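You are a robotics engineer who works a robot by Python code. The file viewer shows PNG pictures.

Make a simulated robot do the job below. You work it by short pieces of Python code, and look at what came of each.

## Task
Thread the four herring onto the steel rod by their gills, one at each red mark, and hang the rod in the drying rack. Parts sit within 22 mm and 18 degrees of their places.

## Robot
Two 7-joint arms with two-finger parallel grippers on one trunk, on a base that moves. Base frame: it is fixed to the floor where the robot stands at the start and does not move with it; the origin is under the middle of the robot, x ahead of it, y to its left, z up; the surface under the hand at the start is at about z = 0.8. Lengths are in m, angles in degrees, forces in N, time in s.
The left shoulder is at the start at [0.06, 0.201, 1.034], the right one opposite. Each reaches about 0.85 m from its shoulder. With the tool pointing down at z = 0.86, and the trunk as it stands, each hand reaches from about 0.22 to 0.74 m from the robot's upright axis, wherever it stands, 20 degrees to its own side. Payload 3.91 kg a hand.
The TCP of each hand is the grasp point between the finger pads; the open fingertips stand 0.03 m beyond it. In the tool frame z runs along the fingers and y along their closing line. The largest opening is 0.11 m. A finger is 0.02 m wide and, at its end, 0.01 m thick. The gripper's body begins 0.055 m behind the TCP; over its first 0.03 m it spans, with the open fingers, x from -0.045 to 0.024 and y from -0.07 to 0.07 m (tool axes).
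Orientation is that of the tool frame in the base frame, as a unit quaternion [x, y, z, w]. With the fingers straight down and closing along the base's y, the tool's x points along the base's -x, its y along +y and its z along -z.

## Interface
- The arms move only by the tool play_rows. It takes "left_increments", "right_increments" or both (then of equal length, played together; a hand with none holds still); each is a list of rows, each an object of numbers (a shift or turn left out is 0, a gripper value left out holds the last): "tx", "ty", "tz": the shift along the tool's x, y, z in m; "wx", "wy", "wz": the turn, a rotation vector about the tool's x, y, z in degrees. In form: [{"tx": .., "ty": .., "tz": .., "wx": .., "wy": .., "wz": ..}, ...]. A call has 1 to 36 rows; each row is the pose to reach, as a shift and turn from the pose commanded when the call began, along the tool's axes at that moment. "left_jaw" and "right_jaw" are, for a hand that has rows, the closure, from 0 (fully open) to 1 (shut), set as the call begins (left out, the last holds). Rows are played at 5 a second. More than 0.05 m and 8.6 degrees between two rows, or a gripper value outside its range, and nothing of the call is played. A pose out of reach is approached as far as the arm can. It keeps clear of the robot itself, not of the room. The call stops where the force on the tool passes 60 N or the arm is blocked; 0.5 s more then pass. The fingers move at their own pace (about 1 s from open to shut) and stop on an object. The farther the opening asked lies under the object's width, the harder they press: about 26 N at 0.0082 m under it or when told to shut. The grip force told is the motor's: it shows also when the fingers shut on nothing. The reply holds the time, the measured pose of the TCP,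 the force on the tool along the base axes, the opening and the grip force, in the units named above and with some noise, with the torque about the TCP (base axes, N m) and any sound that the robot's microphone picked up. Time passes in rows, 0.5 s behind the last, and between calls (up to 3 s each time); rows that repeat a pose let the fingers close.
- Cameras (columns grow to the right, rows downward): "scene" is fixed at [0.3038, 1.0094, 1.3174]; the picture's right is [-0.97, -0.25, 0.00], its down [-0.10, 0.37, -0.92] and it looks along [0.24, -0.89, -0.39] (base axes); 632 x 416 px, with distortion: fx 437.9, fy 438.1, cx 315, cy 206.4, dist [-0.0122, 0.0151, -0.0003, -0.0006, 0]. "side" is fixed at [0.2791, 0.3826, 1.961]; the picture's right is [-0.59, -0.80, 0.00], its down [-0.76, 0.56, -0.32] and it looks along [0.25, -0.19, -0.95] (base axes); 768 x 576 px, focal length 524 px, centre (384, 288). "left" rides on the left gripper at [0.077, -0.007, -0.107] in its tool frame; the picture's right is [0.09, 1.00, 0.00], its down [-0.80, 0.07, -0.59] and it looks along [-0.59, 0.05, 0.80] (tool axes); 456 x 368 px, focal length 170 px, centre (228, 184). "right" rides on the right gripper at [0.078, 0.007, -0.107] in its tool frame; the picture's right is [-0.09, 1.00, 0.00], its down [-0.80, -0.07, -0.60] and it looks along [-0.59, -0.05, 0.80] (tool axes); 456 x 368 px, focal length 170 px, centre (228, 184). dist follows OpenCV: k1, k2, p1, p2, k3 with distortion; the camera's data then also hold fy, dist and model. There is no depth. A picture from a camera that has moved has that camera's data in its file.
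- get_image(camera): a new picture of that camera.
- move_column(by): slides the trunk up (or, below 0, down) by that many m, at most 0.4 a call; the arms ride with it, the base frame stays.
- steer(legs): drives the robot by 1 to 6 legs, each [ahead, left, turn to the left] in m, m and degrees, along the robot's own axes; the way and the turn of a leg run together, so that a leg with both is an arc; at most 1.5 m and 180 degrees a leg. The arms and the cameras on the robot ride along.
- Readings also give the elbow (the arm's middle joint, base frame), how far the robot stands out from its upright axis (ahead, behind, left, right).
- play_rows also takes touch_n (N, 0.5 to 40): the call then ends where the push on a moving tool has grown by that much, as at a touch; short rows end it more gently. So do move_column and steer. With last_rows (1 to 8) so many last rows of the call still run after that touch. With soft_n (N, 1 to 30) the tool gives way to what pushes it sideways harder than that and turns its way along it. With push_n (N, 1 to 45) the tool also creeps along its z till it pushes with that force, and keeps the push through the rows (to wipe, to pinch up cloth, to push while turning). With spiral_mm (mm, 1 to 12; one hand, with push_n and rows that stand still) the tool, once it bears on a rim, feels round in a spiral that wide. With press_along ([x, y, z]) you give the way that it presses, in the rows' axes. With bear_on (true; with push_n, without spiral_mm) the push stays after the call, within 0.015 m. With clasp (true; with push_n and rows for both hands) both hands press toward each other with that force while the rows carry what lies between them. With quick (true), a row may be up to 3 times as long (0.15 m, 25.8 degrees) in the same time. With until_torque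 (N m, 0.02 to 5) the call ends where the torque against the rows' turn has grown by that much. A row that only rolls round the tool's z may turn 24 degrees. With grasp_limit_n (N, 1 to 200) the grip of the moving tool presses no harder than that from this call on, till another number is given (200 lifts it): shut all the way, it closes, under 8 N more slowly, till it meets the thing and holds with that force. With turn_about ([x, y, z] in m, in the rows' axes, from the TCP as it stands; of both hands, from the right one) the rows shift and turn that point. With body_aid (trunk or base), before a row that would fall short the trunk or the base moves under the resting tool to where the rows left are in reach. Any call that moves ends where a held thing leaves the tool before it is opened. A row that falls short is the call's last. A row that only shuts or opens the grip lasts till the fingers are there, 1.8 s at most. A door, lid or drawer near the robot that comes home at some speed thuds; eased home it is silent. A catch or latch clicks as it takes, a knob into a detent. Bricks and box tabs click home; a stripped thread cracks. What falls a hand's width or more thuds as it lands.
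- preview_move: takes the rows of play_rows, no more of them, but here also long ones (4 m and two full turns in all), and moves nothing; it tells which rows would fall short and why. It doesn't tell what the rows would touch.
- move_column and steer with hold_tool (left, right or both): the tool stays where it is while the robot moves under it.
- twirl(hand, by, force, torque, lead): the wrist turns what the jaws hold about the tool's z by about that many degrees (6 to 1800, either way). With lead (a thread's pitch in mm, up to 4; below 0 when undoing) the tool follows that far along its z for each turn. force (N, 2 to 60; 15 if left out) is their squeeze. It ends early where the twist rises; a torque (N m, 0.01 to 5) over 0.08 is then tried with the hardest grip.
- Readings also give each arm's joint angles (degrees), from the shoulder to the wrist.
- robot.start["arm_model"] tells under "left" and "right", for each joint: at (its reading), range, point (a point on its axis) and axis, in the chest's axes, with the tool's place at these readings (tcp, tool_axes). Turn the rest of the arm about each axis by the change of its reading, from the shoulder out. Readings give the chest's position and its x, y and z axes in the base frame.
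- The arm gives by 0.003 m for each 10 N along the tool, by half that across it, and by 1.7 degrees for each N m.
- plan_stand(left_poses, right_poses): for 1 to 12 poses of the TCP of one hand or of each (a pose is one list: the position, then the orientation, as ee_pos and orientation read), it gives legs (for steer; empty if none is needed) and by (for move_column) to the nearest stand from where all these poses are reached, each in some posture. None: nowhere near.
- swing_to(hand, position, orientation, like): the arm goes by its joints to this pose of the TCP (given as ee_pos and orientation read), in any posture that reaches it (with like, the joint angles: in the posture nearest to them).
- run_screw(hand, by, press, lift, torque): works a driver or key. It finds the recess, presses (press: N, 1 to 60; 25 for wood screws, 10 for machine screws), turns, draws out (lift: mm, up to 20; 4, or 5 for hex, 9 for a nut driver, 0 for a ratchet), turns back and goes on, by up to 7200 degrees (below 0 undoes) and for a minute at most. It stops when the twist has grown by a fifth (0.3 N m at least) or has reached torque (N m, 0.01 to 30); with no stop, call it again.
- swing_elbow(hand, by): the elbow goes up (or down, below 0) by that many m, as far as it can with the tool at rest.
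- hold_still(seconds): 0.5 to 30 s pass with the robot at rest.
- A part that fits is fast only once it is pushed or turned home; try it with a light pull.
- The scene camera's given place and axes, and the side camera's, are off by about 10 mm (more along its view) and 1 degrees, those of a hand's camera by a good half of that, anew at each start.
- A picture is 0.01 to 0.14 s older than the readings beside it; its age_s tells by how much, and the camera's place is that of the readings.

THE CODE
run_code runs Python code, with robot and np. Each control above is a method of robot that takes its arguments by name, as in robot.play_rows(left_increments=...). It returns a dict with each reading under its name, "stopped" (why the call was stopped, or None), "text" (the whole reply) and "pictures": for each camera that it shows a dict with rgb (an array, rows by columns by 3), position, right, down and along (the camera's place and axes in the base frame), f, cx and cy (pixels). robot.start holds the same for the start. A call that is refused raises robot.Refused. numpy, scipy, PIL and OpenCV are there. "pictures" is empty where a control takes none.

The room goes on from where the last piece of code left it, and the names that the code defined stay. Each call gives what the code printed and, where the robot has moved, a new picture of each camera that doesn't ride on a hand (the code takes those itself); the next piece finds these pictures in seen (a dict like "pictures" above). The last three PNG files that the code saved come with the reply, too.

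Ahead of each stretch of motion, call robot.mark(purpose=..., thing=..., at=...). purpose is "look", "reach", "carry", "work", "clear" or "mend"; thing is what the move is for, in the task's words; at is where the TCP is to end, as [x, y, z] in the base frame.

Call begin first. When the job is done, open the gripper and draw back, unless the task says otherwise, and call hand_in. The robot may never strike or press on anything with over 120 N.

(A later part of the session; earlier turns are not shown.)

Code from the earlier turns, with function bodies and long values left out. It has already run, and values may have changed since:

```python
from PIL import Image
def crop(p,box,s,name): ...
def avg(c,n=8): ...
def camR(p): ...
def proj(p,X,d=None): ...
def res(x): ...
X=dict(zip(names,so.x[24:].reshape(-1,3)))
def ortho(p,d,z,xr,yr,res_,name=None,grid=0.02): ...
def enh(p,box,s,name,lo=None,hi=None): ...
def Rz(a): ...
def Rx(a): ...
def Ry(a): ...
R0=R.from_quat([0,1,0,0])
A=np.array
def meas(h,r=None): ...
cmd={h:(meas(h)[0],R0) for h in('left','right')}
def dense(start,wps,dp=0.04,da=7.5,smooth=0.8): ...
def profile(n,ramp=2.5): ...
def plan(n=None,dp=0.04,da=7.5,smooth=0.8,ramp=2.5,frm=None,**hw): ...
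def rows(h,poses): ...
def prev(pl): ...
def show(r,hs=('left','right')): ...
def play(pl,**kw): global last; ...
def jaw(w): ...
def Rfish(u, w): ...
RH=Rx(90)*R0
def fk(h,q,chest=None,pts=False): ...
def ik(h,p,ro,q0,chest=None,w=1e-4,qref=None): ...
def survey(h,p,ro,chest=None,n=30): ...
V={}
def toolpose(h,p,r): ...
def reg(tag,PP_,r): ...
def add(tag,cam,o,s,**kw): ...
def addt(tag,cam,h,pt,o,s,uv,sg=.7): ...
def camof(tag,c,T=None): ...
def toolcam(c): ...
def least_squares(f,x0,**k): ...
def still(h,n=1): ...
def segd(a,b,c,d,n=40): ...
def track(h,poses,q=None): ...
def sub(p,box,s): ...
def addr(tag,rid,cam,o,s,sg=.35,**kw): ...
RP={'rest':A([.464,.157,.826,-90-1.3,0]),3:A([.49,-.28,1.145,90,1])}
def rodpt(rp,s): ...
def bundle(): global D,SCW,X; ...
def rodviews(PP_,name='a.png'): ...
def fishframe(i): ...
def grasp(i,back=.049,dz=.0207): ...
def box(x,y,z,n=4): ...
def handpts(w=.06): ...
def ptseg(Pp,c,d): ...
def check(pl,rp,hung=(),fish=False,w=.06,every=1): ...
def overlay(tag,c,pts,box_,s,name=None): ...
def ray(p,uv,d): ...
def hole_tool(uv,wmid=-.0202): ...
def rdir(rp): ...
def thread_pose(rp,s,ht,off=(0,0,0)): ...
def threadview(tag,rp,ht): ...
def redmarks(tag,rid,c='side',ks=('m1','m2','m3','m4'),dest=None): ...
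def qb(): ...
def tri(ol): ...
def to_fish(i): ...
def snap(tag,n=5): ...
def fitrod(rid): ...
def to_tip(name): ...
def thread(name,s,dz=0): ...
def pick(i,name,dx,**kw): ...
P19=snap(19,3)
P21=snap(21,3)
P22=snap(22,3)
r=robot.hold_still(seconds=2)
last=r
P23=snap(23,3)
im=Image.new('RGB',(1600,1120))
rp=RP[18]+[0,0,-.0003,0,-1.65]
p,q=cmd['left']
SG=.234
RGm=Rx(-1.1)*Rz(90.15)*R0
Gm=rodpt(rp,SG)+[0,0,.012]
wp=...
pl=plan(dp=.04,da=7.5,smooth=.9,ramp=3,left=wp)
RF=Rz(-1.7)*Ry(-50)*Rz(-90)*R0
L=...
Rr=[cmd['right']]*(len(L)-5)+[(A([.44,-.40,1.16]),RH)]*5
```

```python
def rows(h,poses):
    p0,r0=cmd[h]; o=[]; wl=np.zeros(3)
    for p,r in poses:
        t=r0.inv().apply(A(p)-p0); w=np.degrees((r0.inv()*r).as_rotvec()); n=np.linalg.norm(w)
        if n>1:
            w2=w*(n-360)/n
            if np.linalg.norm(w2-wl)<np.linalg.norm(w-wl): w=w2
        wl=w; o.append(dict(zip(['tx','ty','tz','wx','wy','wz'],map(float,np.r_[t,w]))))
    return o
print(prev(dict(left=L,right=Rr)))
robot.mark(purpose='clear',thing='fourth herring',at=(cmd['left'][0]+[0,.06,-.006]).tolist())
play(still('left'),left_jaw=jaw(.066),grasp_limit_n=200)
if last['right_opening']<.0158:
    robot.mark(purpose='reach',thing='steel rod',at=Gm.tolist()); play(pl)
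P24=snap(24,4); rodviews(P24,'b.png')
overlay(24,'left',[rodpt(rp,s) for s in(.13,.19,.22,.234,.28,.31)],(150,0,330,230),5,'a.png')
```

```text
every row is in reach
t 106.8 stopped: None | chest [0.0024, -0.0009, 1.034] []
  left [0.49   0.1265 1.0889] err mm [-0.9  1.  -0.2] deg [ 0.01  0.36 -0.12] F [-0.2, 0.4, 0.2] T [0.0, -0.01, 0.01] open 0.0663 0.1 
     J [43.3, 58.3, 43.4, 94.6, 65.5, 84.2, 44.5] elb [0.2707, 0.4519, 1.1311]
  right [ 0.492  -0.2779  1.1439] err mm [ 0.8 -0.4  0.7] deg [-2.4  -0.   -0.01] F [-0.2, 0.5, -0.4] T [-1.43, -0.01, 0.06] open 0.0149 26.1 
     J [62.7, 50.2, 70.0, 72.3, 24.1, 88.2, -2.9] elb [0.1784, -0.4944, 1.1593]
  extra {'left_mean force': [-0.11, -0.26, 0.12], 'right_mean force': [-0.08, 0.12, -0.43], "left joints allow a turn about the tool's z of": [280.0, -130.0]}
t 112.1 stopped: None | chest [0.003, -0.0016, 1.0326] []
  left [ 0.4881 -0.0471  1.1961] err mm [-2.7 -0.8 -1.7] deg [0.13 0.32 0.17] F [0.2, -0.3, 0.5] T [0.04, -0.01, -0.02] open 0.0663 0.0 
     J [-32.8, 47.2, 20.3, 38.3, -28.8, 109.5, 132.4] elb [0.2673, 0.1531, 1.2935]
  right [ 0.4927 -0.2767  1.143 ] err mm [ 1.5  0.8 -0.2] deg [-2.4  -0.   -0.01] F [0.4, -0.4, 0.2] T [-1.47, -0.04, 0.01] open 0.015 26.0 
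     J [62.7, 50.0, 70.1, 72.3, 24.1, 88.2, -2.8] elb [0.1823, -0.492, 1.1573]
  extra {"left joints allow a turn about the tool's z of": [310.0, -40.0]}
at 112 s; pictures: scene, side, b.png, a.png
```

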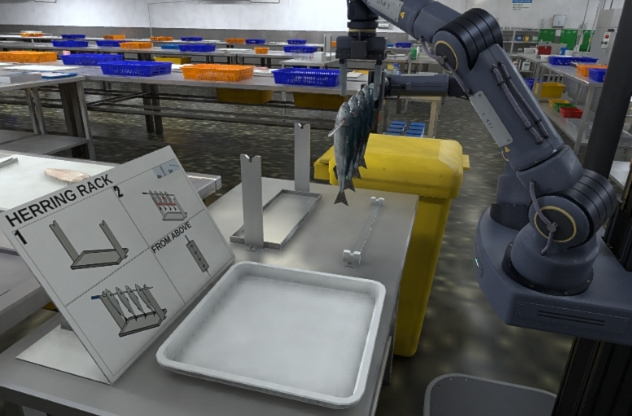

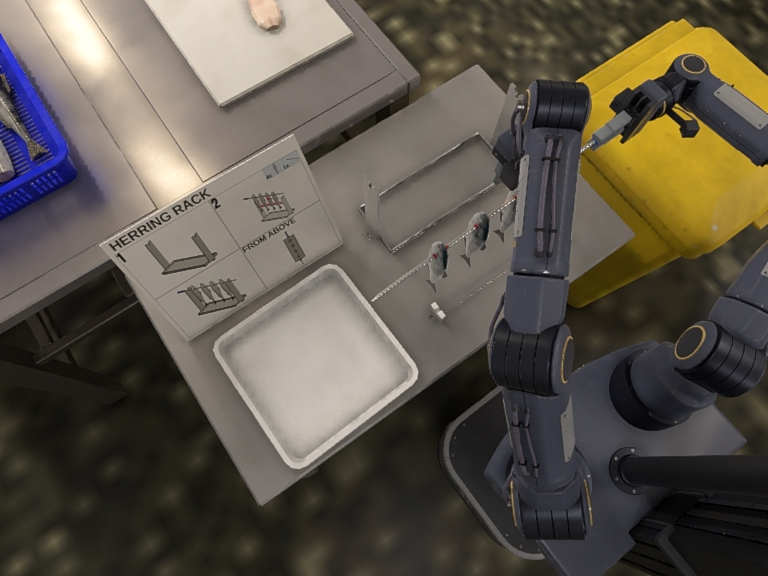

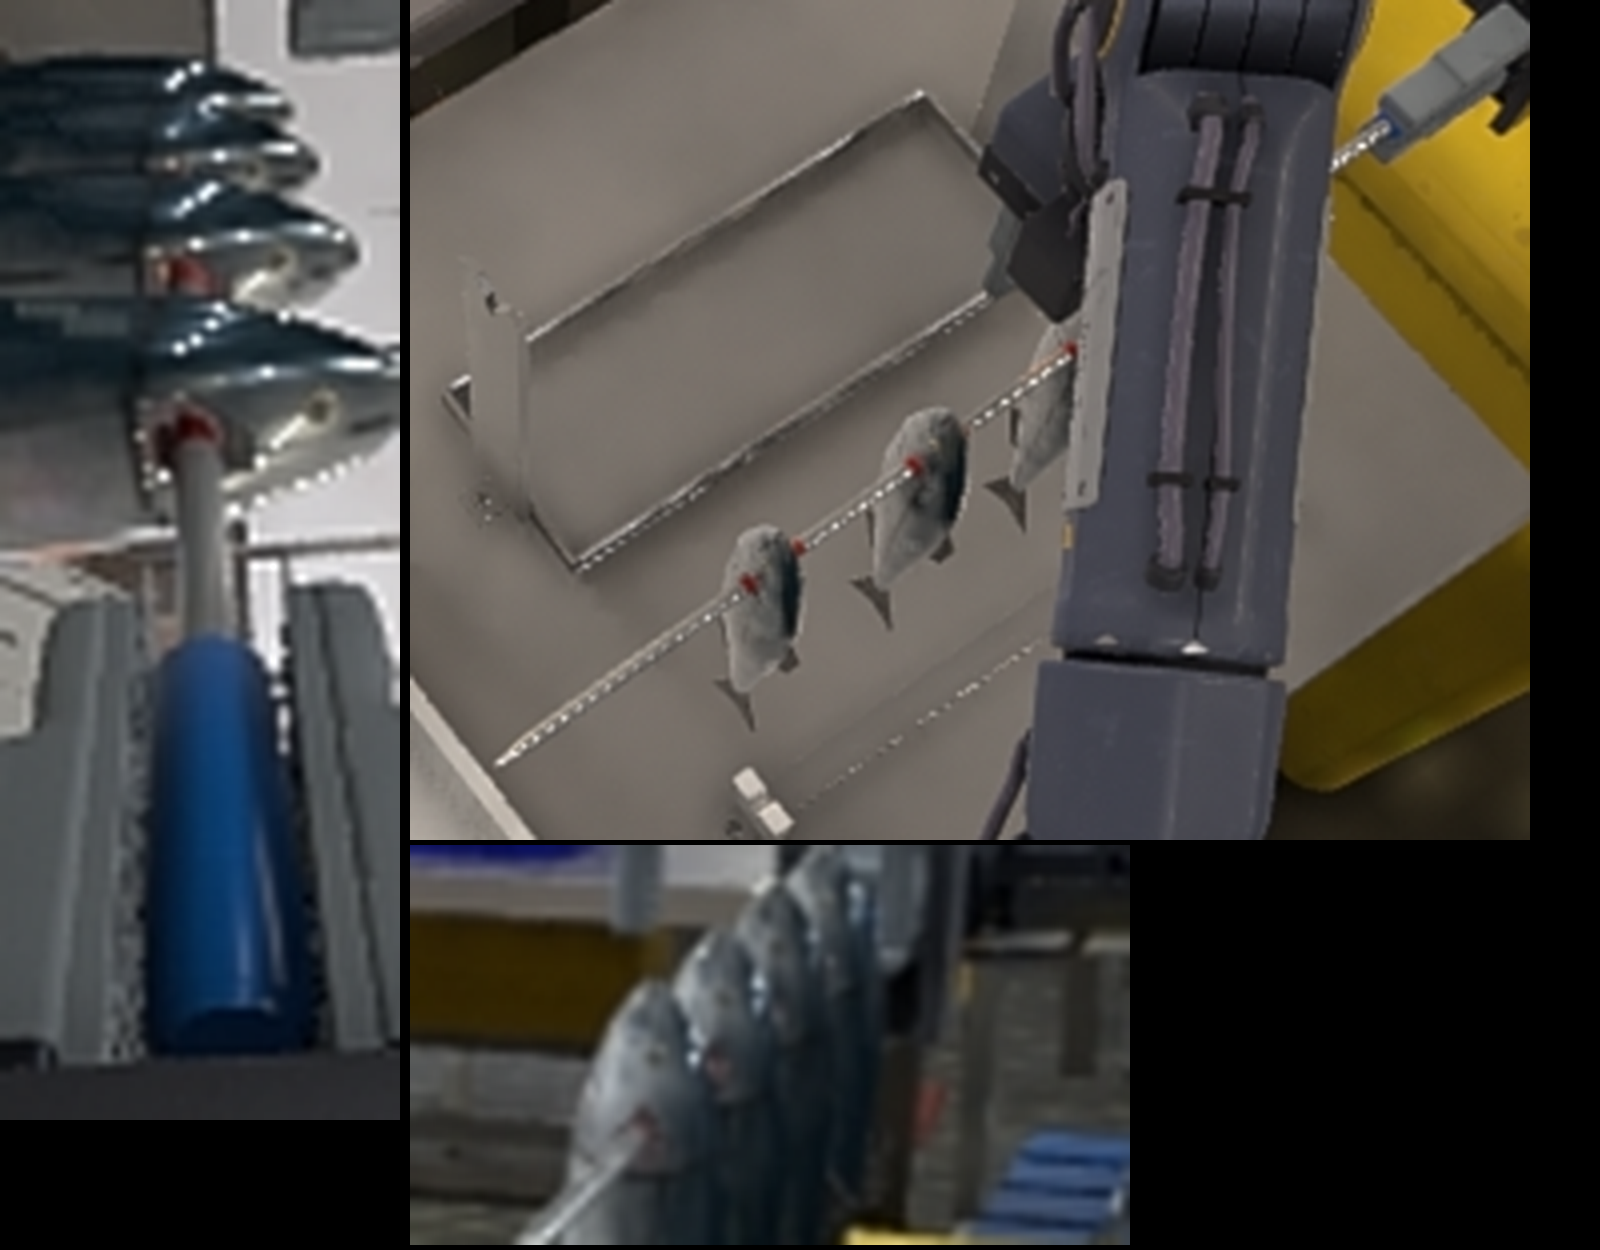

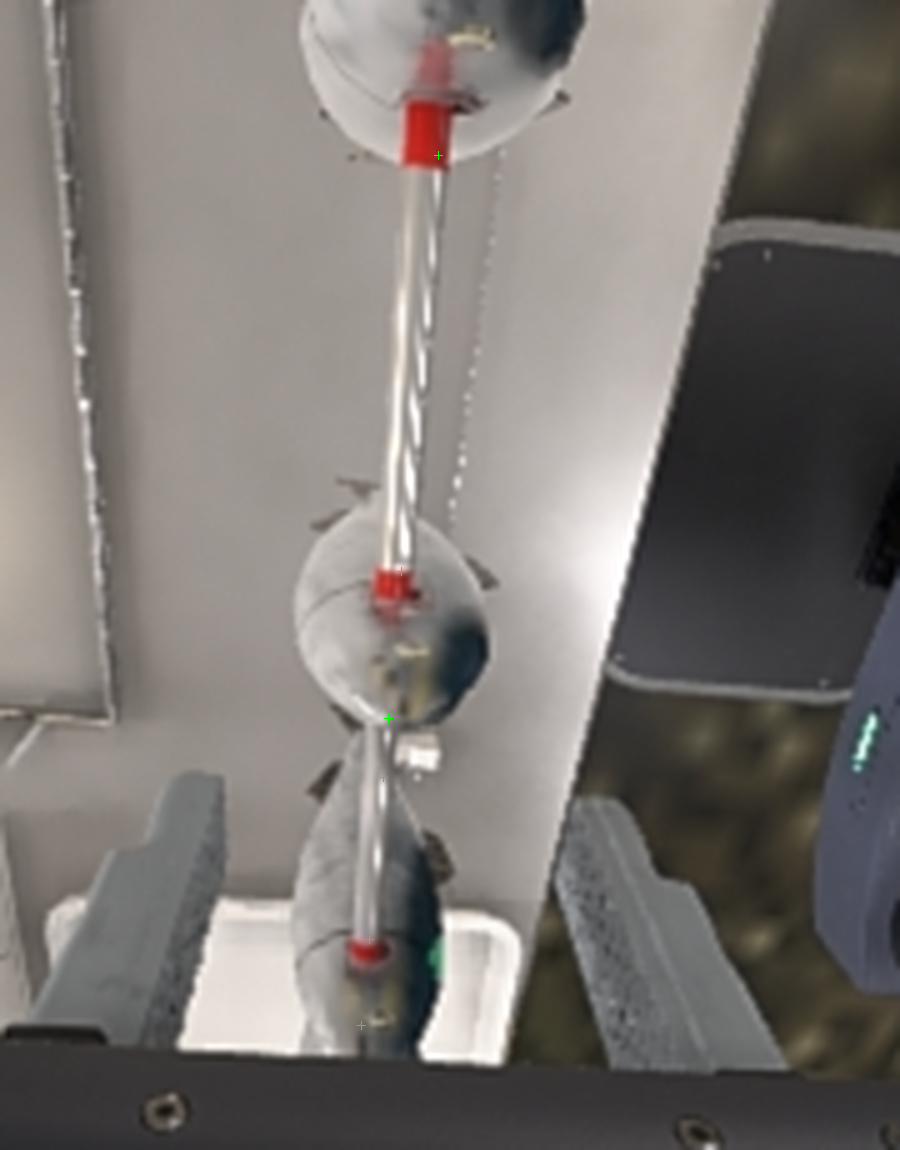

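```python
RP[24]=rp.copy()
addr(24,24,'left',(150,0),5,1.0,m1b=(425,168),m2a=(395,571),m3a=(367,943))
addr(24,24,'side',(350,110),4,tip=(492-410,767)); addr(24,24,'side',(350,110),4,.5,m4b=(743-410,587),m3b=(906-410,470),m2b=(1064-410,355))
addr(24,24,'scene',(315,85),8,.6,m4b=(645-410,1130-845))
rp=fitrod(24); e=V[24]['T']['left'][0]-cmd['left'][0]; print(e)
Gm=rodpt(rp,.234)+[0,0,.010]-e*[.9,.7,.5]; RGm=Rx(rp[4])*Rz(rp[3])*R0; print(Gm)
robot.mark(purpose='reach',thing='steel rod',at=Gm.tolist())
play(plan(dp=.012,left=[(Gm,RGm)]),left_jaw=jaw(.046))
P25=snap(25,3); overlay(25,'left',[rodpt(rp,s) for s in(.13,.19,.22,.234,.28,.31)],(150,0,330,230),5,'a.png'); crop(P25['right'],(170,50,330,170),7,'b.png')
```

```text
rod [ 0.4926 -0.2797  1.1451 90.4004 -0.8739] tip [0.4889 0.2512 1.137 ] max res 1.7884356197952798
[-0.0025 -0.0014 -0.0021]
[ 0.4931 -0.0448  1.1526]
t 113.8 stopped: None | chest [0.003, -0.0014, 1.0329] []
  left [ 0.4925 -0.0456  1.1529] err mm [-0.6 -0.8  0.3] deg [-0.02  0.24 -0.08] F [-0.3, -1.0, -0.4] T [0.02, 0.0, 0.01] open 0.0462 0.1 
     J [-28.7, 45.6, 22.5, 49.3, -29.2, 101.2, 134.9] elb [0.2718, 0.1735, 1.2963]
  right [ 0.4928 -0.2768  1.143 ] err mm [ 1.6  0.7 -0.2] deg [-2.4  -0.   -0.01] F [0.0, -0.9, -0.3] T [-1.44, 0.04, -0.02] open 0.015 26.0 
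     J [62.7, 50.1, 70.0, 72.3, 24.1, 88.2, -2.9] elb [0.1823, -0.492, 1.1573]
  extra {"left joints allow a turn about the tool's z of": [320.0, -40.0]}
at 114 s; pictures: scene, side, a.png, b.png
```

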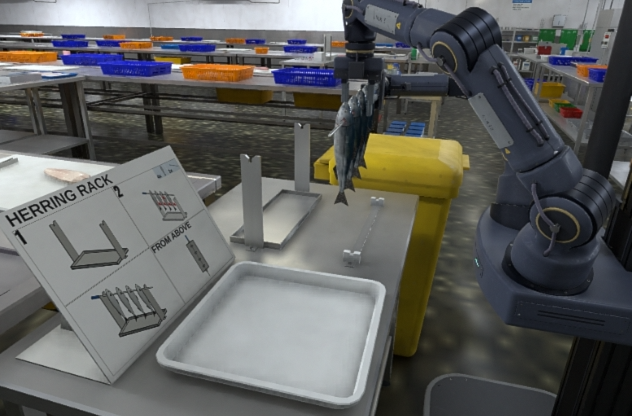

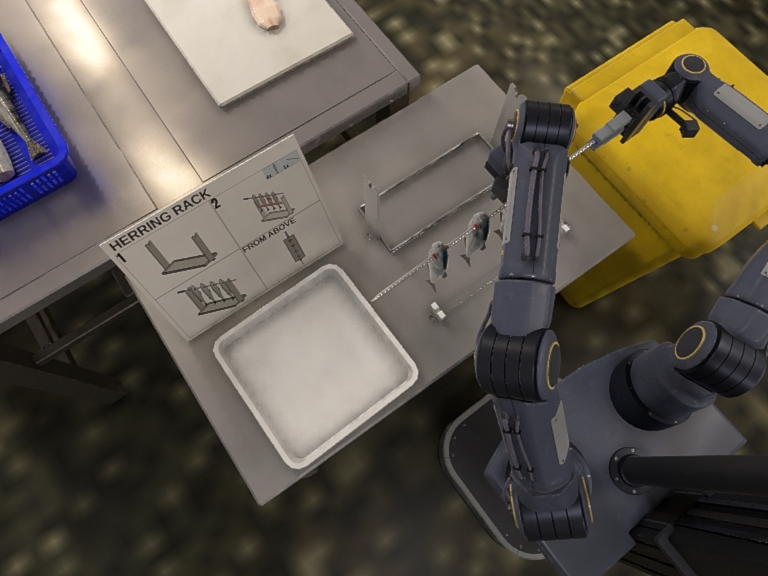

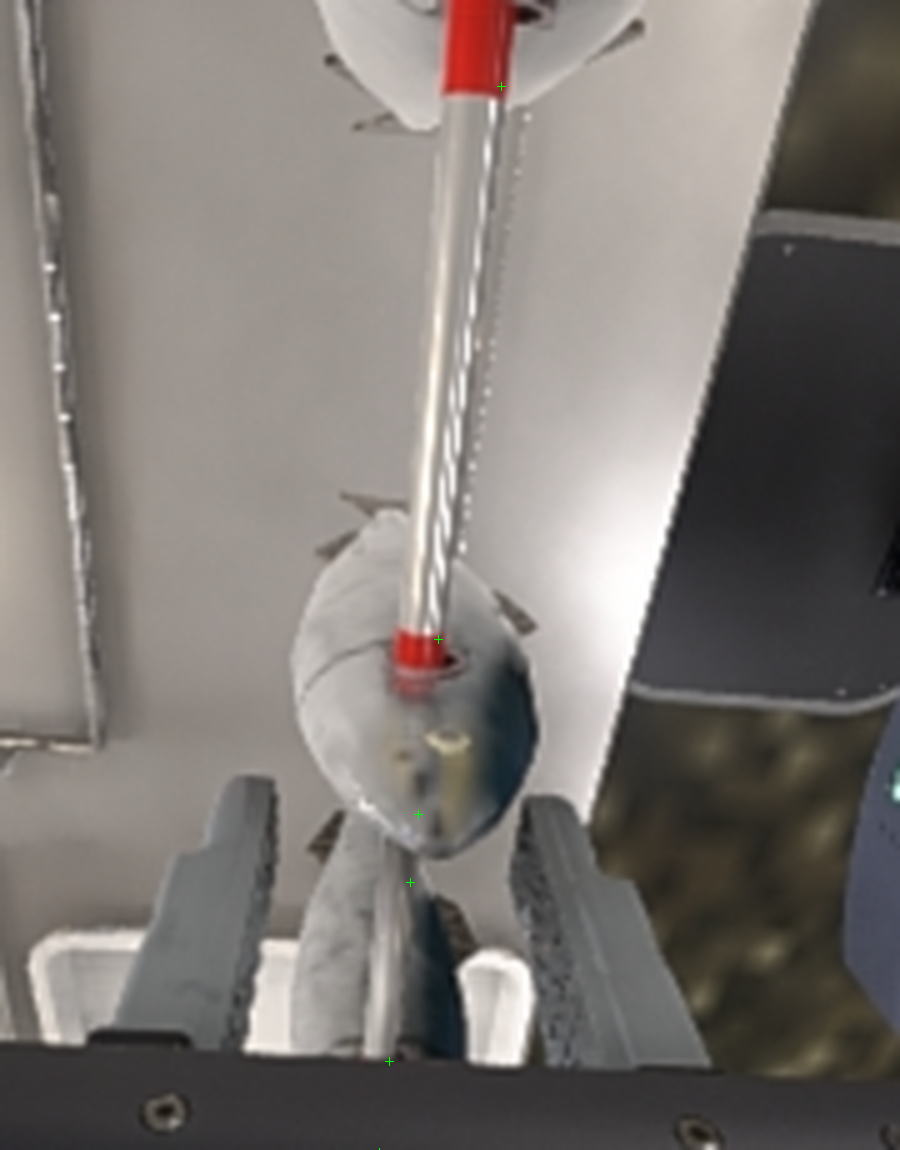

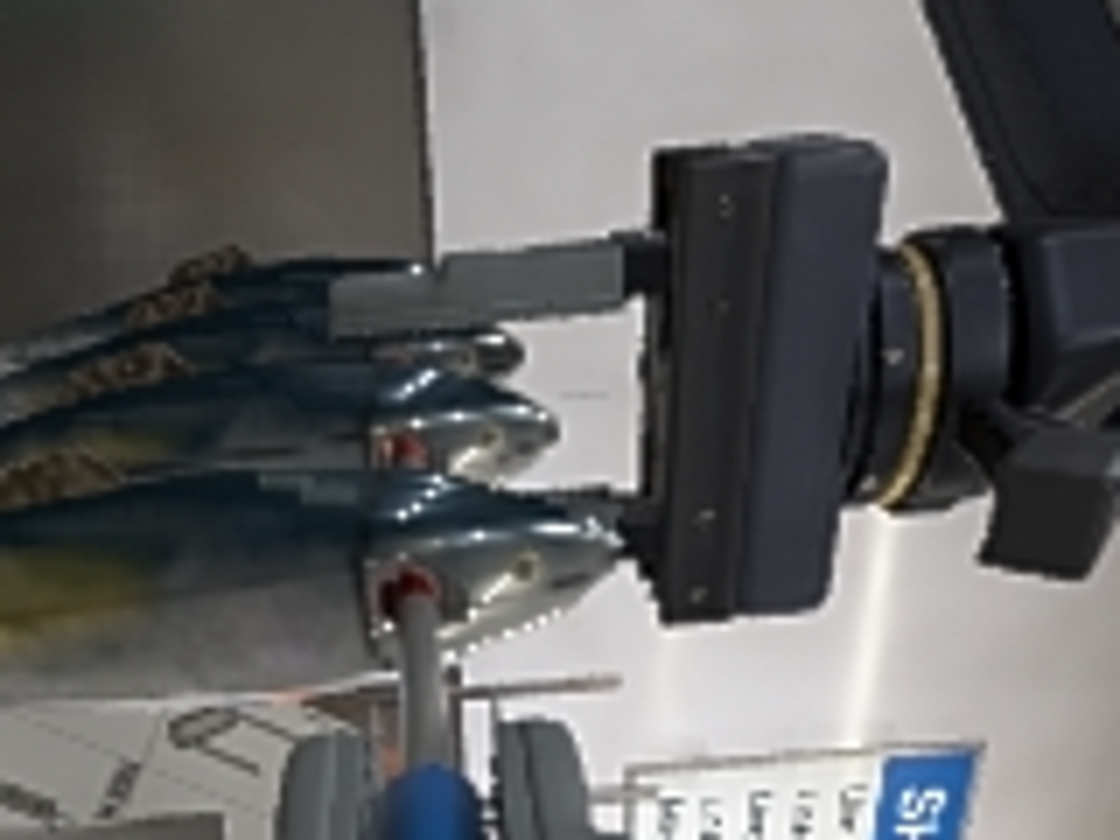

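```python
play(still('left'),left_jaw=1,grasp_limit_n=200)
if .005<last['left_opening']<.0075 and last['left_gripper_force']>23:
    robot.mark(purpose='clear',thing='steel rod',at=[.47,-.40,1.15])
    play(still('right'),right_jaw=jaw(.06))
P26=snap(26,4); rodviews(P26,'b.png'); crop(P26['left'],(150,0,330,230),4,'a.png'); crop(P26['right'],(80,50,330,230),5,'c.png')
```

```text
t 115.0 stopped: None | chest [0.003, -0.0014, 1.0329] []
  left [ 0.4928 -0.0458  1.1527] err mm [-0.3 -1.   0.1] deg [-0.02  0.24 -0.24] F [-0.3, 0.3, 0.9] T [-0.05, -0.02, 0.0] open 0.0062 26.0 
     J [-28.8, 45.6, 22.4, 49.3, -29.4, 101.1, 134.9] elb [0.2724, 0.1724, 1.2958]
  right [ 0.4928 -0.277   1.1428] err mm [ 1.6  0.5 -0.4] deg [-2.48 -0.01  0.15] F [0.6, -1.0, -0.5] T [-1.5, 0.01, -0.02] open 0.015 26.3 
     J [62.7, 50.1, 70.0, 72.3, 24.1, 88.2, -2.9] elb [0.1823, -0.492, 1.1573]
  extra {'left_mean force': [0.35, 0.03, 0.24], 'right_mean force': [0.21, -0.23, -0.42], "left joints allow a turn about the tool's z of": [320.0, -40.0]}
t 116.6 stopped: None | chest [0.003, -0.0014, 1.0329] []
  left [ 0.4925 -0.0459  1.1509] err mm [-0.6 -1.1 -1.7] deg [ 0.14  0.24 -0.08] F [0.5, 1.7, 0.2] T [0.03, -0.02, 0.01] open 0.0061 25.8 
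     J [-28.8, 45.6, 22.4, 49.7, -29.4, 100.9, 135.0] elb [0.2724, 0.1724, 1.2958]
  right [ 0.4917 -0.2771  1.143 ] err mm [ 0.5  0.4 -0.2] deg [0.28 0.08 0.08] F [-0.1, -0.5, 0.8] T [-0.02, 0.01, 0.01] open 0.0596 0.1 
     J [63.3, 51.2, 70.5, 73.2, 25.6, 87.6, -3.3] elb [0.1781, -0.4959, 1.1526]
  extra {'left_mean force': [-0.18, 0.13, -0.09], 'right_mean force': [0.0, -0.24, -1.73], "right joints allow a turn about the tool's z of": [190.0, -220.0]}
at 117 s; pictures: scene, side, b.png, a.png, c.png
```

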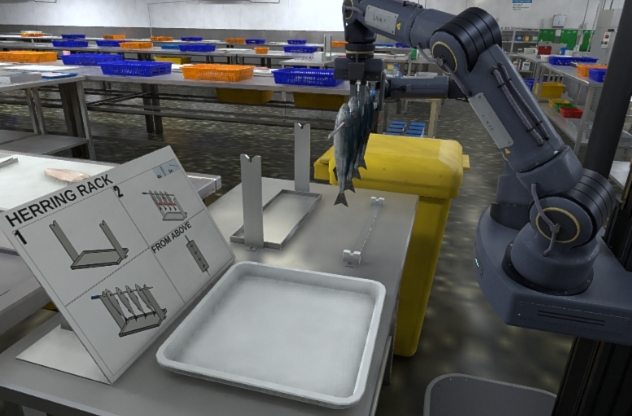

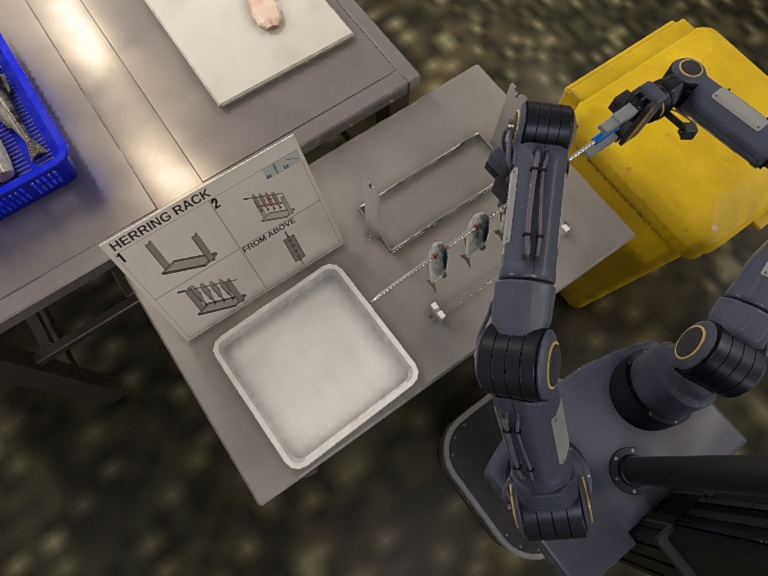

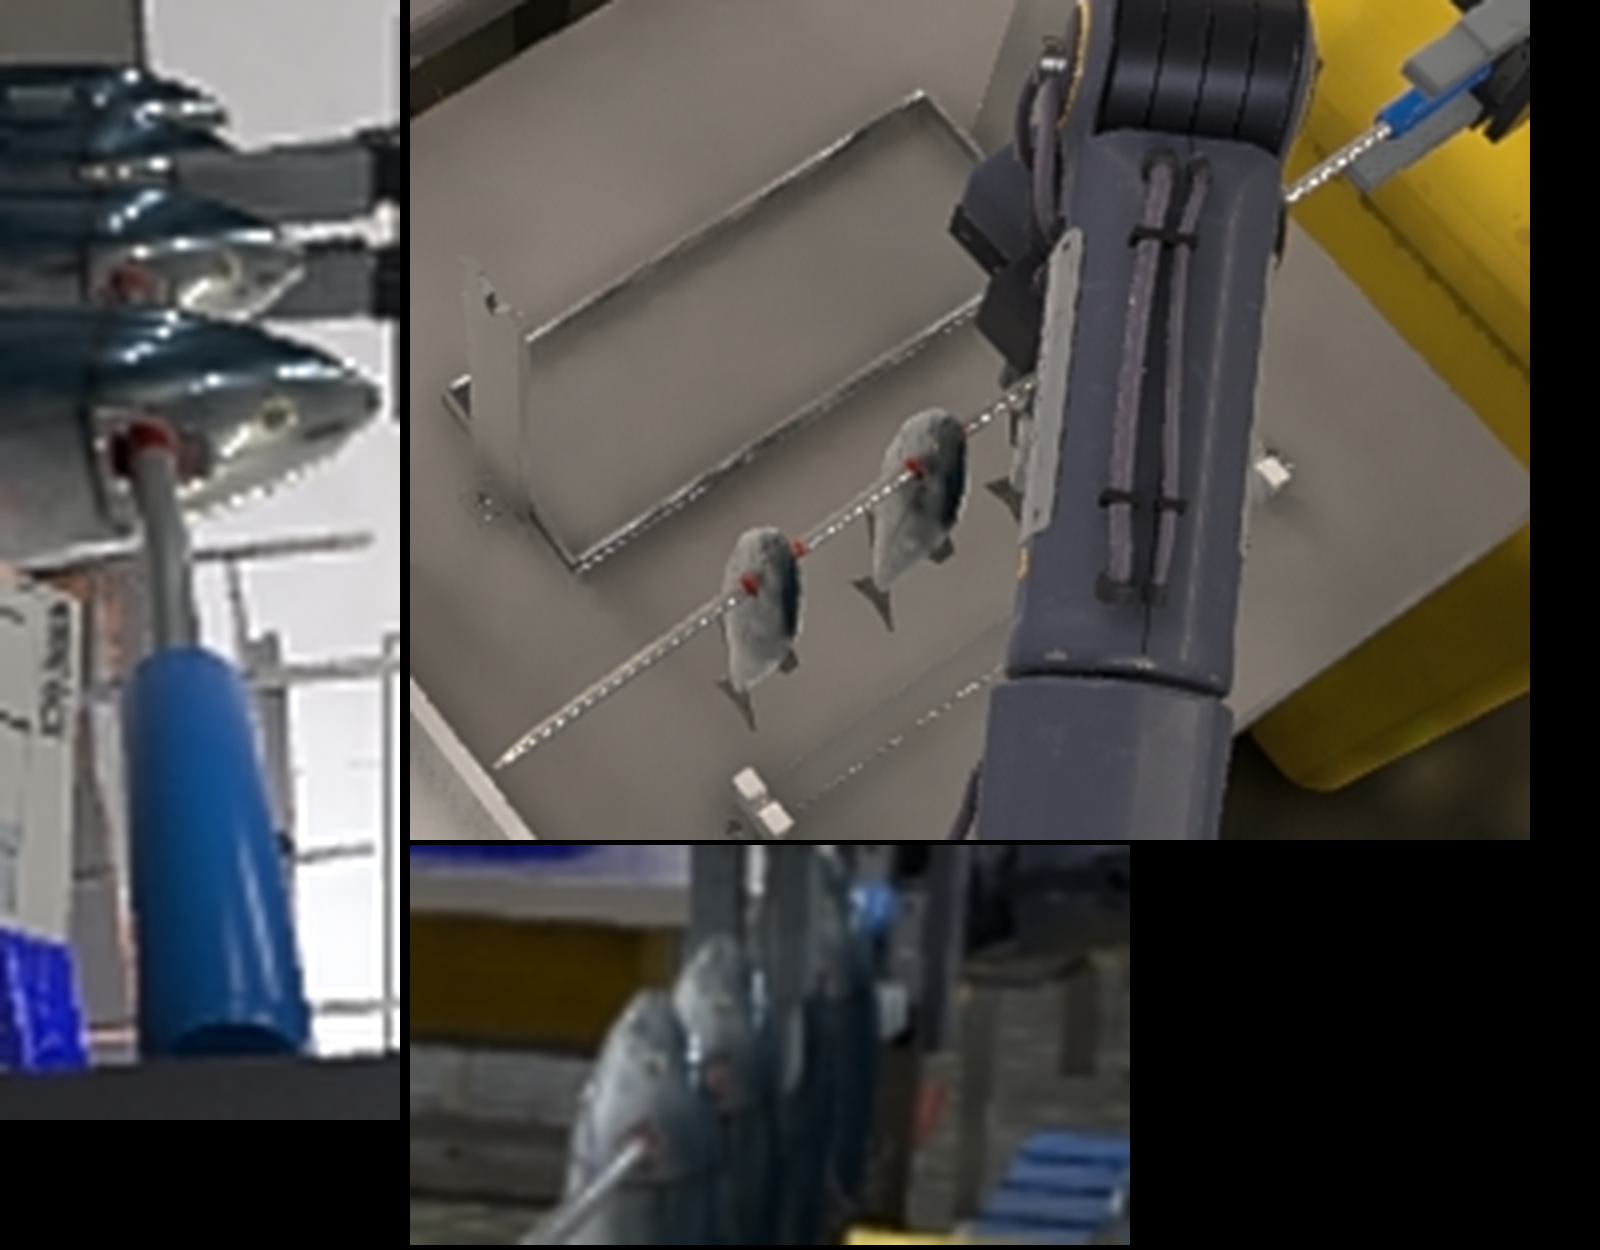

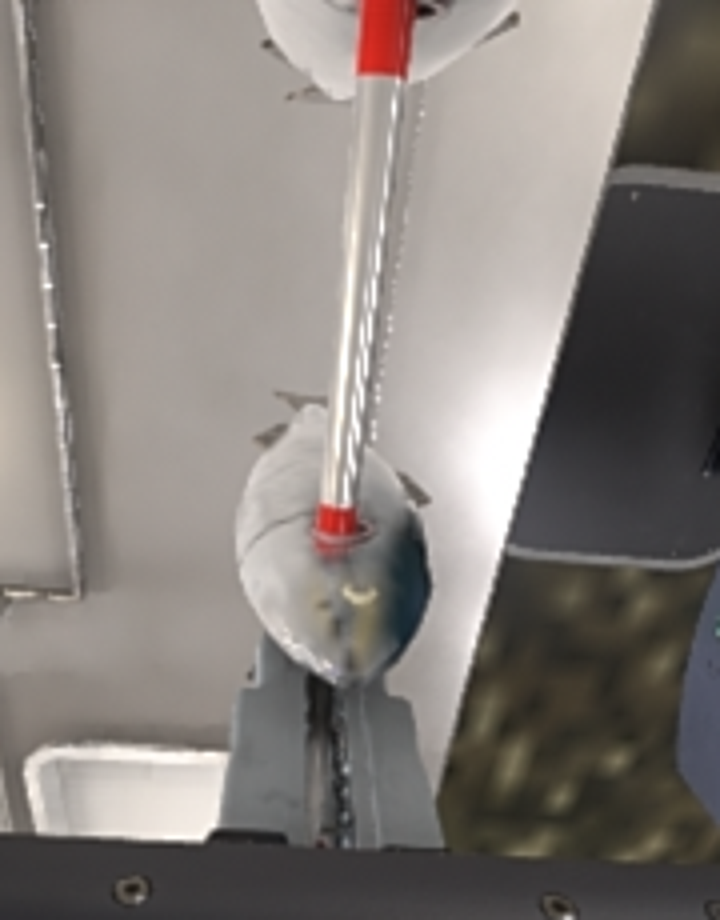

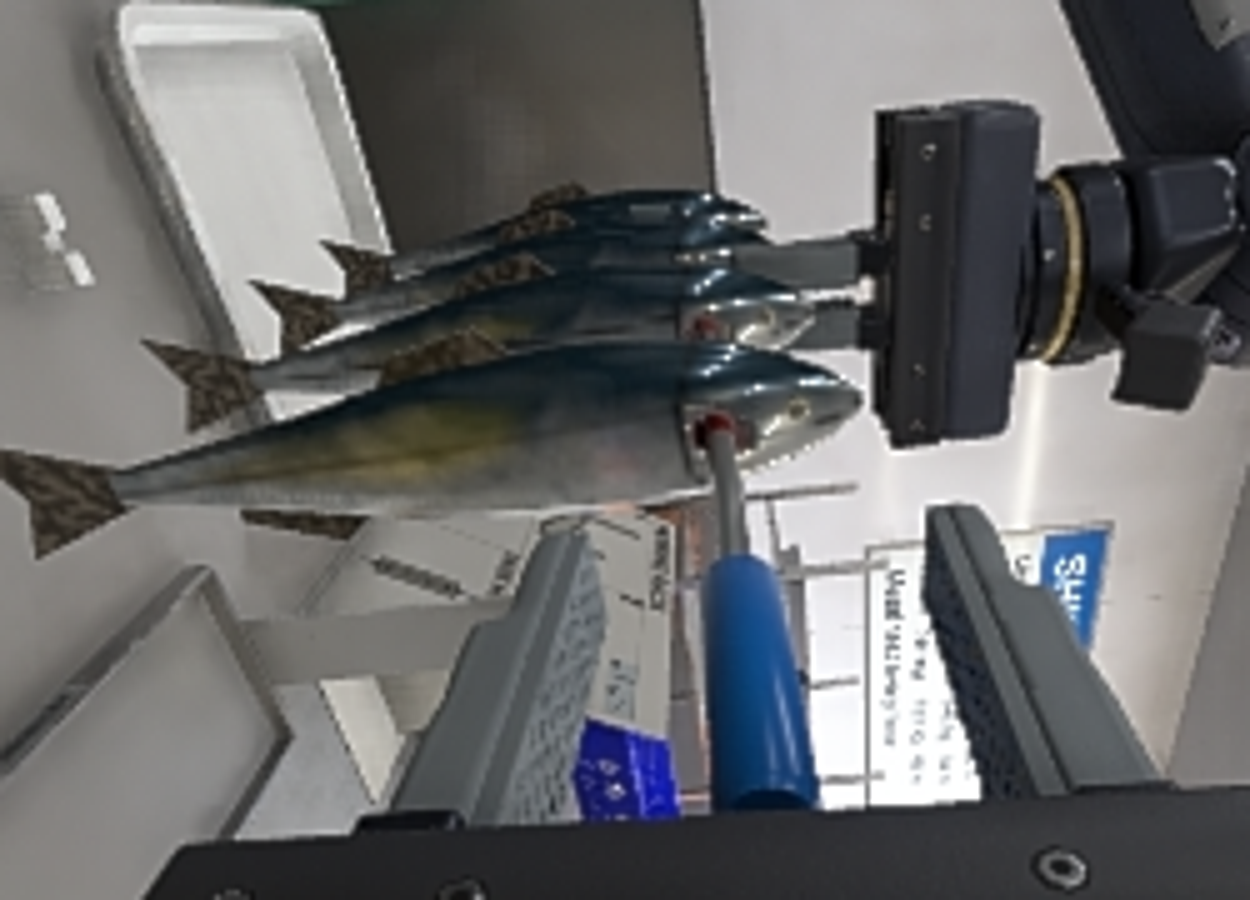

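```python
print(X['nL'],X['nR'])
cen=(X['nL']+X['nR'])/2; dr=X['nL']-X['nR']; dr[2]=0; dr/=np.linalg.norm(dr); az=np.degrees(np.arctan2(dr[1],dr[0]))-90; print(cen,az)
def Rrod(yaw,phi,el=0): return Rz(yaw)*R0*Ry(el)*Rx(phi)
print(Rrod(-90,50).apply([0,0,1]),Rrod(-90,-50).apply([0,0,1]), (Rrod(90.4,0).inv()*cmd['left'][1]).as_rotvec(degrees=True))
sgn=1 if Rrod(-90,50).apply([0,0,1])[0]>0 else -1
el0=(Rrod(90.4,0).inv()*cmd['left'][1]).as_rotvec(degrees=True)[1]
rt=A([0,0,.011]); c0=cmd['left'][0]+cmd['left'][1].apply(rt); c1=A([.525,-.088,1.12]); c2=cen+dr*.016+[0,0,.06]
def ss(t,a,b): x=np.clip((t-a)/(b-a),0,1); return x*x*(3-2*x)
N=36; u=profile(N,7); L=[]
for k in range(1,N+1):
    r=Rrod(90.4+(-90+az-90.4)*u[k-1],sgn*50*ss(k,19,36),el0*(1-ss(k,0,8)))
    c=c0+(c1-c0)*ss(k,1,16)+(c2-c1)*ss(k,20,36)*[1,1,0]+(c2-c1)*ss(k,24,36)*[0,0,1]
    L.append((c-r.apply(rt),r))
pr_,rr_=cmd['right']
Rr=plan(n=12,ramp=2,right=[(pr_+[0,-.08,0],rr_),(A([.44,-.43,1.14]),Rz(-20)*RH)])['right']; Rr=Rr+[Rr[-1]]*(N-12)
pl=dict(left=L,right=Rr); pv=cmd['left']
for (p,r),(q,e,J),(p2,r2) in zip(L,track('left',L),Rr):
    a=p+r.apply([-.297,0,.011]); b=p+r.apply([.264,0,.011])
    print(p.round(3),'ua %.3f fa %.3f rh %.3f post %.3f step %.1f'%(segd(a,b,J[1],J[3]),segd(a,b,J[3],J[5]),ptseg(p2+r2.apply(handpts(.06)),a,b),min(segd(a,b,A([.685,.092,1.045]),A([.745,.092,1.045])),segd(a,b,A([.675,-.288,1.045]),A([.735,-.288,1.045]))),np.degrees((r*pv[1].inv()).magnitude())),q.round(0),'' if e<3e-3 else 'IK'); pv=(p,r)
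print(prev(pl))
```

```text
[0.7143 0.091  1.0228] [ 0.7033 -0.288   1.0214]
[ 0.7088 -0.0985  1.0221] -1.6604684254316737
[-0.766  -0.     -0.6428] [ 0.766   0.     -0.6428] [-0.0061  0.8739 -0.0004]
[ 0.493 -0.045  1.153] ua 0.269 fa 0.208 rh 0.024 post 0.208 step 0.5 [-28.  46.  22.  49. -29. 101. 134.] 
[ 0.494 -0.045  1.152] ua 0.273 fa 0.209 rh 0.028 post 0.210 step 1.3 [-29.  46.  23.  49. -30. 101. 133.] 
[ 0.495 -0.047  1.152] ua 0.278 fa 0.209 rh 0.028 post 0.204 step 2.2 [-29.  46.  23.  49. -30. 101. 131.] 
[ 0.496 -0.049  1.15 ] ua 0.285 fa 0.209 rh 0.030 post 0.194 step 3.1 [-29.  47.  23.  48. -31. 102. 128.] 
[ 0.499 -0.052  1.149] ua 0.295 fa 0.209 rh 0.038 post 0.181 step 4.0 [-29.  48.  24.  47. -31. 102. 124.] 
[ 0.501 -0.056  1.147] ua 0.305 fa 0.209 rh 0.054 post 0.164 step 4.9 [-29.  49.  25.  45. -32. 103. 119.] 
[ 0.504 -0.06   1.145] ua 0.315 fa 0.210 rh 0.076 post 0.143 step 5.8 [-29.  50.  25.  44. -33. 103. 113.] 
[ 0.507 -0.064  1.143] ua 0.324 fa 0.210 rh 0.101 post 0.121 step 6.3 [-29.  51.  26.  43. -34. 103. 107.] 
[ 0.511 -0.069  1.141] ua 0.329 fa 0.210 rh 0.127 post 0.101 step 6.3 [-29.  53.  27.  41. -35. 104. 101.] 
[ 0.514 -0.073  1.139] ua 0.332 fa 0.209 rh 0.154 post 0.086 step 6.3 [-30.  54.  28.  40. -36. 104.  95.] 
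[ 0.517 -0.077  1.137] ua 0.331 fa 0.209 rh 0.182 post 0.081 step 6.3 [-30.  55.  28.  38. -37. 105.  88.] 
[ 0.519 -0.08   1.135] ua 0.327 fa 0.208 rh 0.207 post 0.079 step 6.3 [-30.  56.  29.  36. -38. 105.  82.] 
[ 0.522 -0.084  1.133] ua 0.319 fa 0.208 rh 0.230 post 0.085 step 6.3 [-30.  57.  30.  35. -39. 106.  75.] 
[ 0.523 -0.086  1.132] ua 0.309 fa 0.207 rh 0.250 post 0.104 step 6.3 [-30.  58.  30.  34. -39. 106.  69.] 
[ 0.525 -0.087  1.131] ua 0.296 fa 0.205 rh 0.269 post 0.126 step 6.3 [-30.  59.  31.  33. -40. 106.  63.] 
[ 0.525 -0.088  1.131] ua 0.280 fa 0.204 rh 0.286 post 0.151 step 6.3 [-30.  59.  32.  33. -41. 106.  57.] 
[ 0.525 -0.088  1.131] ua 0.263 fa 0.202 rh 0.301 post 0.174 step 6.3 [-30.  59.  32.  33. -41. 107.  50.] 
[ 0.525 -0.088  1.131] ua 0.238 fa 0.198 rh 0.311 post 0.197 step 6.3 [-30.  59.  33.  33. -42. 107.  44.] 
[ 0.525 -0.088  1.131] ua 0.212 fa 0.194 rh 0.318 post 0.189 step 6.3 [-30.  59.  34.  33. -43. 107.  38.] 
[ 0.525 -0.088  1.131] ua 0.184 fa 0.186 rh 0.322 post 0.165 step 6.3 [-30.  59.  34.  33. -43. 107.  32.] 
[ 0.527 -0.088  1.131] ua 0.156 fa 0.170 rh 0.322 post 0.141 step 6.4 [-31.  60.  34.  31. -45. 108.  25.] 
[ 0.533 -0.088  1.131] ua 0.128 fa 0.143 rh 0.318 post 0.119 step 6.7 [-32.  62.  33.  28. -47. 110.  17.] 
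[ 0.541 -0.089  1.131] ua 0.108 fa 0.119 rh 0.313 post 0.101 step 6.9 [-34.  64.  32.  25. -50. 110.   9.] 
[ 0.553 -0.089  1.131] ua 0.106 fa 0.111 rh 0.308 post 0.088 step 7.2 [-35.  66.  30.  21. -53. 110.   0.] 
[ 0.566 -0.089  1.13 ] ua 0.124 fa 0.125 rh 0.303 post 0.079 step 7.4 [-36.  67.  29.  19. -56. 109.  -8.] 
[ 0.581 -0.088  1.128] ua 0.154 fa 0.154 rh 0.297 post 0.073 step 7.5 [-37.  67.  27.  20. -59. 105. -14.] 
[ 0.596 -0.088  1.124] ua 0.190 fa 0.188 rh 0.291 post 0.069 step 7.6 [-36.  67.  27.  23. -61. 100. -19.] 
[ 0.613 -0.088  1.12 ] ua 0.229 fa 0.212 rh 0.284 post 0.065 step 7.7 [-35.  65.  26.  28. -63.  94. -23.] 
[ 0.629 -0.087  1.115] ua 0.268 fa 0.216 rh 0.275 post 0.061 step 7.6 [-33.  63.  26.  34. -66.  87. -26.] 
[ 0.645 -0.086  1.11 ] ua 0.306 fa 0.216 rh 0.265 post 0.056 step 7.2 [-31.  62.  26.  39. -68.  80. -28.] 
[ 0.66  -0.085  1.105] ua 0.339 fa 0.216 rh 0.257 post 0.051 step 6.3 [-29.  61.  26.  43. -70.  73. -29.] 
[ 0.673 -0.084  1.1  ] ua 0.367 fa 0.216 rh 0.251 post 0.047 step 5.3 [-27.  60.  26.  46. -72.  67. -30.] 
[ 0.684 -0.083  1.096] ua 0.388 fa 0.216 rh 0.246 post 0.043 step 4.3 [-26.  60.  25.  49. -74.  62. -31.] 
[ 0.693 -0.083  1.092] ua 0.404 fa 0.216 rh 0.244 post 0.040 step 3.1 [-25.  59.  25.  50. -76.  58. -31.] 
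[ 0.699 -0.082  1.09 ] ua 0.413 fa 0.216 rh 0.243 post 0.038 step 2.0 [-24.  59.  25.  51. -77.  56. -31.] 
[ 0.701 -0.082  1.089] ua 0.417 fa 0.216 rh 0.243 post 0.037 step 0.7 [-24.  59.  25.  51. -78.  55. -31.] 
every row is in reach
at 117 s; pictures: scene, side
```

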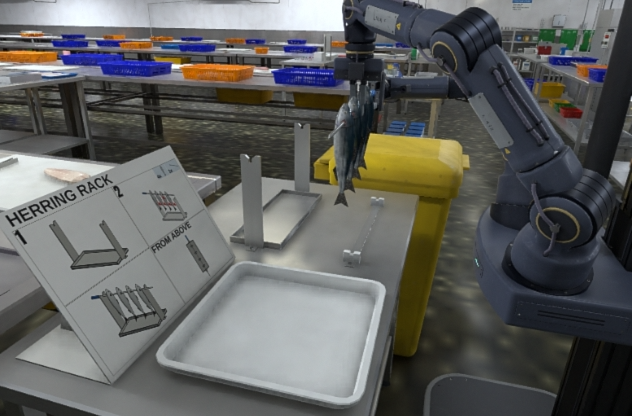

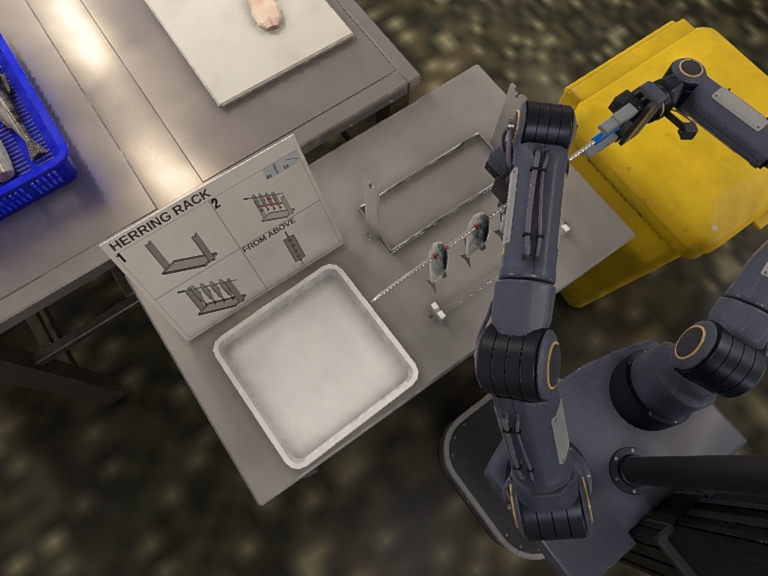

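```python
u=np.r_[profile(33,6),1,1,1]; L=[]; c1=A([.523,-.092,1.115])
for k in range(1,N+1):
    r=Rrod(90.4+(-90+az-90.4)*u[k-1],sgn*50*ss(k,20,36),el0*(1-ss(k,0,8)))
    c=c0+(c1-c0)*ss(k,1,16)+(c2-c1)*ss(k,21,36)*[1,1,0]+(c2-c1)*ss(k,24,36)*[0,0,1]
    L.append((c-r.apply(rt),r))
pl=dict(left=L,right=Rr); pv=cmd['left']; o=[]
for (p,r),(q,e,J),(p2,r2) in zip(L,track('left',L),Rr):
    a=p+r.apply([-.297,0,.011]); b=p+r.apply([.264,0,.011])
    o.append((segd(a,b,J[1],J[3]),segd(a,b,J[3],J[5]),ptseg(p2+r2.apply(handpts(.06)),a,b),min(segd(a,b,A([.685,.092,1.045]),A([.745,.092,1.045])),segd(a,b,A([.675,-.288,1.045]),A([.735,-.288,1.045]))),np.degrees((r*pv[1].inv()).magnitude()),q[3])); pv=(p,r)
o=A(o); print(o.min(0),o.max(0)); t=prev(pl); print(t)
if t=='every row is in reach' and o[:,0].min()>.115 and o[:,4].max()<8.5:
    robot.mark(purpose='carry',thing='steel rod with the four herring',at=(L[-1][0]-[0,0,.056]).tolist())
    play(pl)
    P27=snap(27,5); crop(P27['side'],(340,50,580,290),5,'a.png'); crop(P27['right'],(0,0,456,260),3,'b.png'); crop(P27['scene'],(200,70,360,250),6,'c.png')
```

```text
[ 0.1193  0.1296  0.0246  0.0372  0.5615 31.3398] [ 0.411   0.2161  0.3169  0.2095  8.1144 51.2224]
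every row is in reach
t 124.9 stopped: None | chest [0.0031, -0.0018, 1.0326] []
  left [ 0.6994 -0.083   1.0882] err mm [-1.4 -0.7 -1. ] deg [0.14 0.24 0.03] F [-0.4, -0.8, -0.8] T [-0.08, 0.08, -0.02] open 0.0061 26.7 
     J [-22.9, 59.9, 27.9, 51.0, -79.9, 56.5, -30.9] elb [0.3286, 0.1528, 1.2334]
  right [ 0.4406 -0.4301  1.1401] err mm [ 0.6 -0.1  0.1] deg [ 0.23 -0.12  0.21] F [-0.9, 0.3, -1.0] T [0.0, 0.01, 0.0] open 0.0596 0.0 
     J [85.8, 46.0, 72.7, 70.5, 28.1, 91.2, -5.8] elb [0.0792, -0.5098, 1.17]
  extra {"left joints allow a turn about the tool's z of": [140.0, -200.0], "right joints allow a turn about the tool's z of": [190.0, -210.0]}
at 125 s; pictures: scene, side, a.png, b.png, c.png
```

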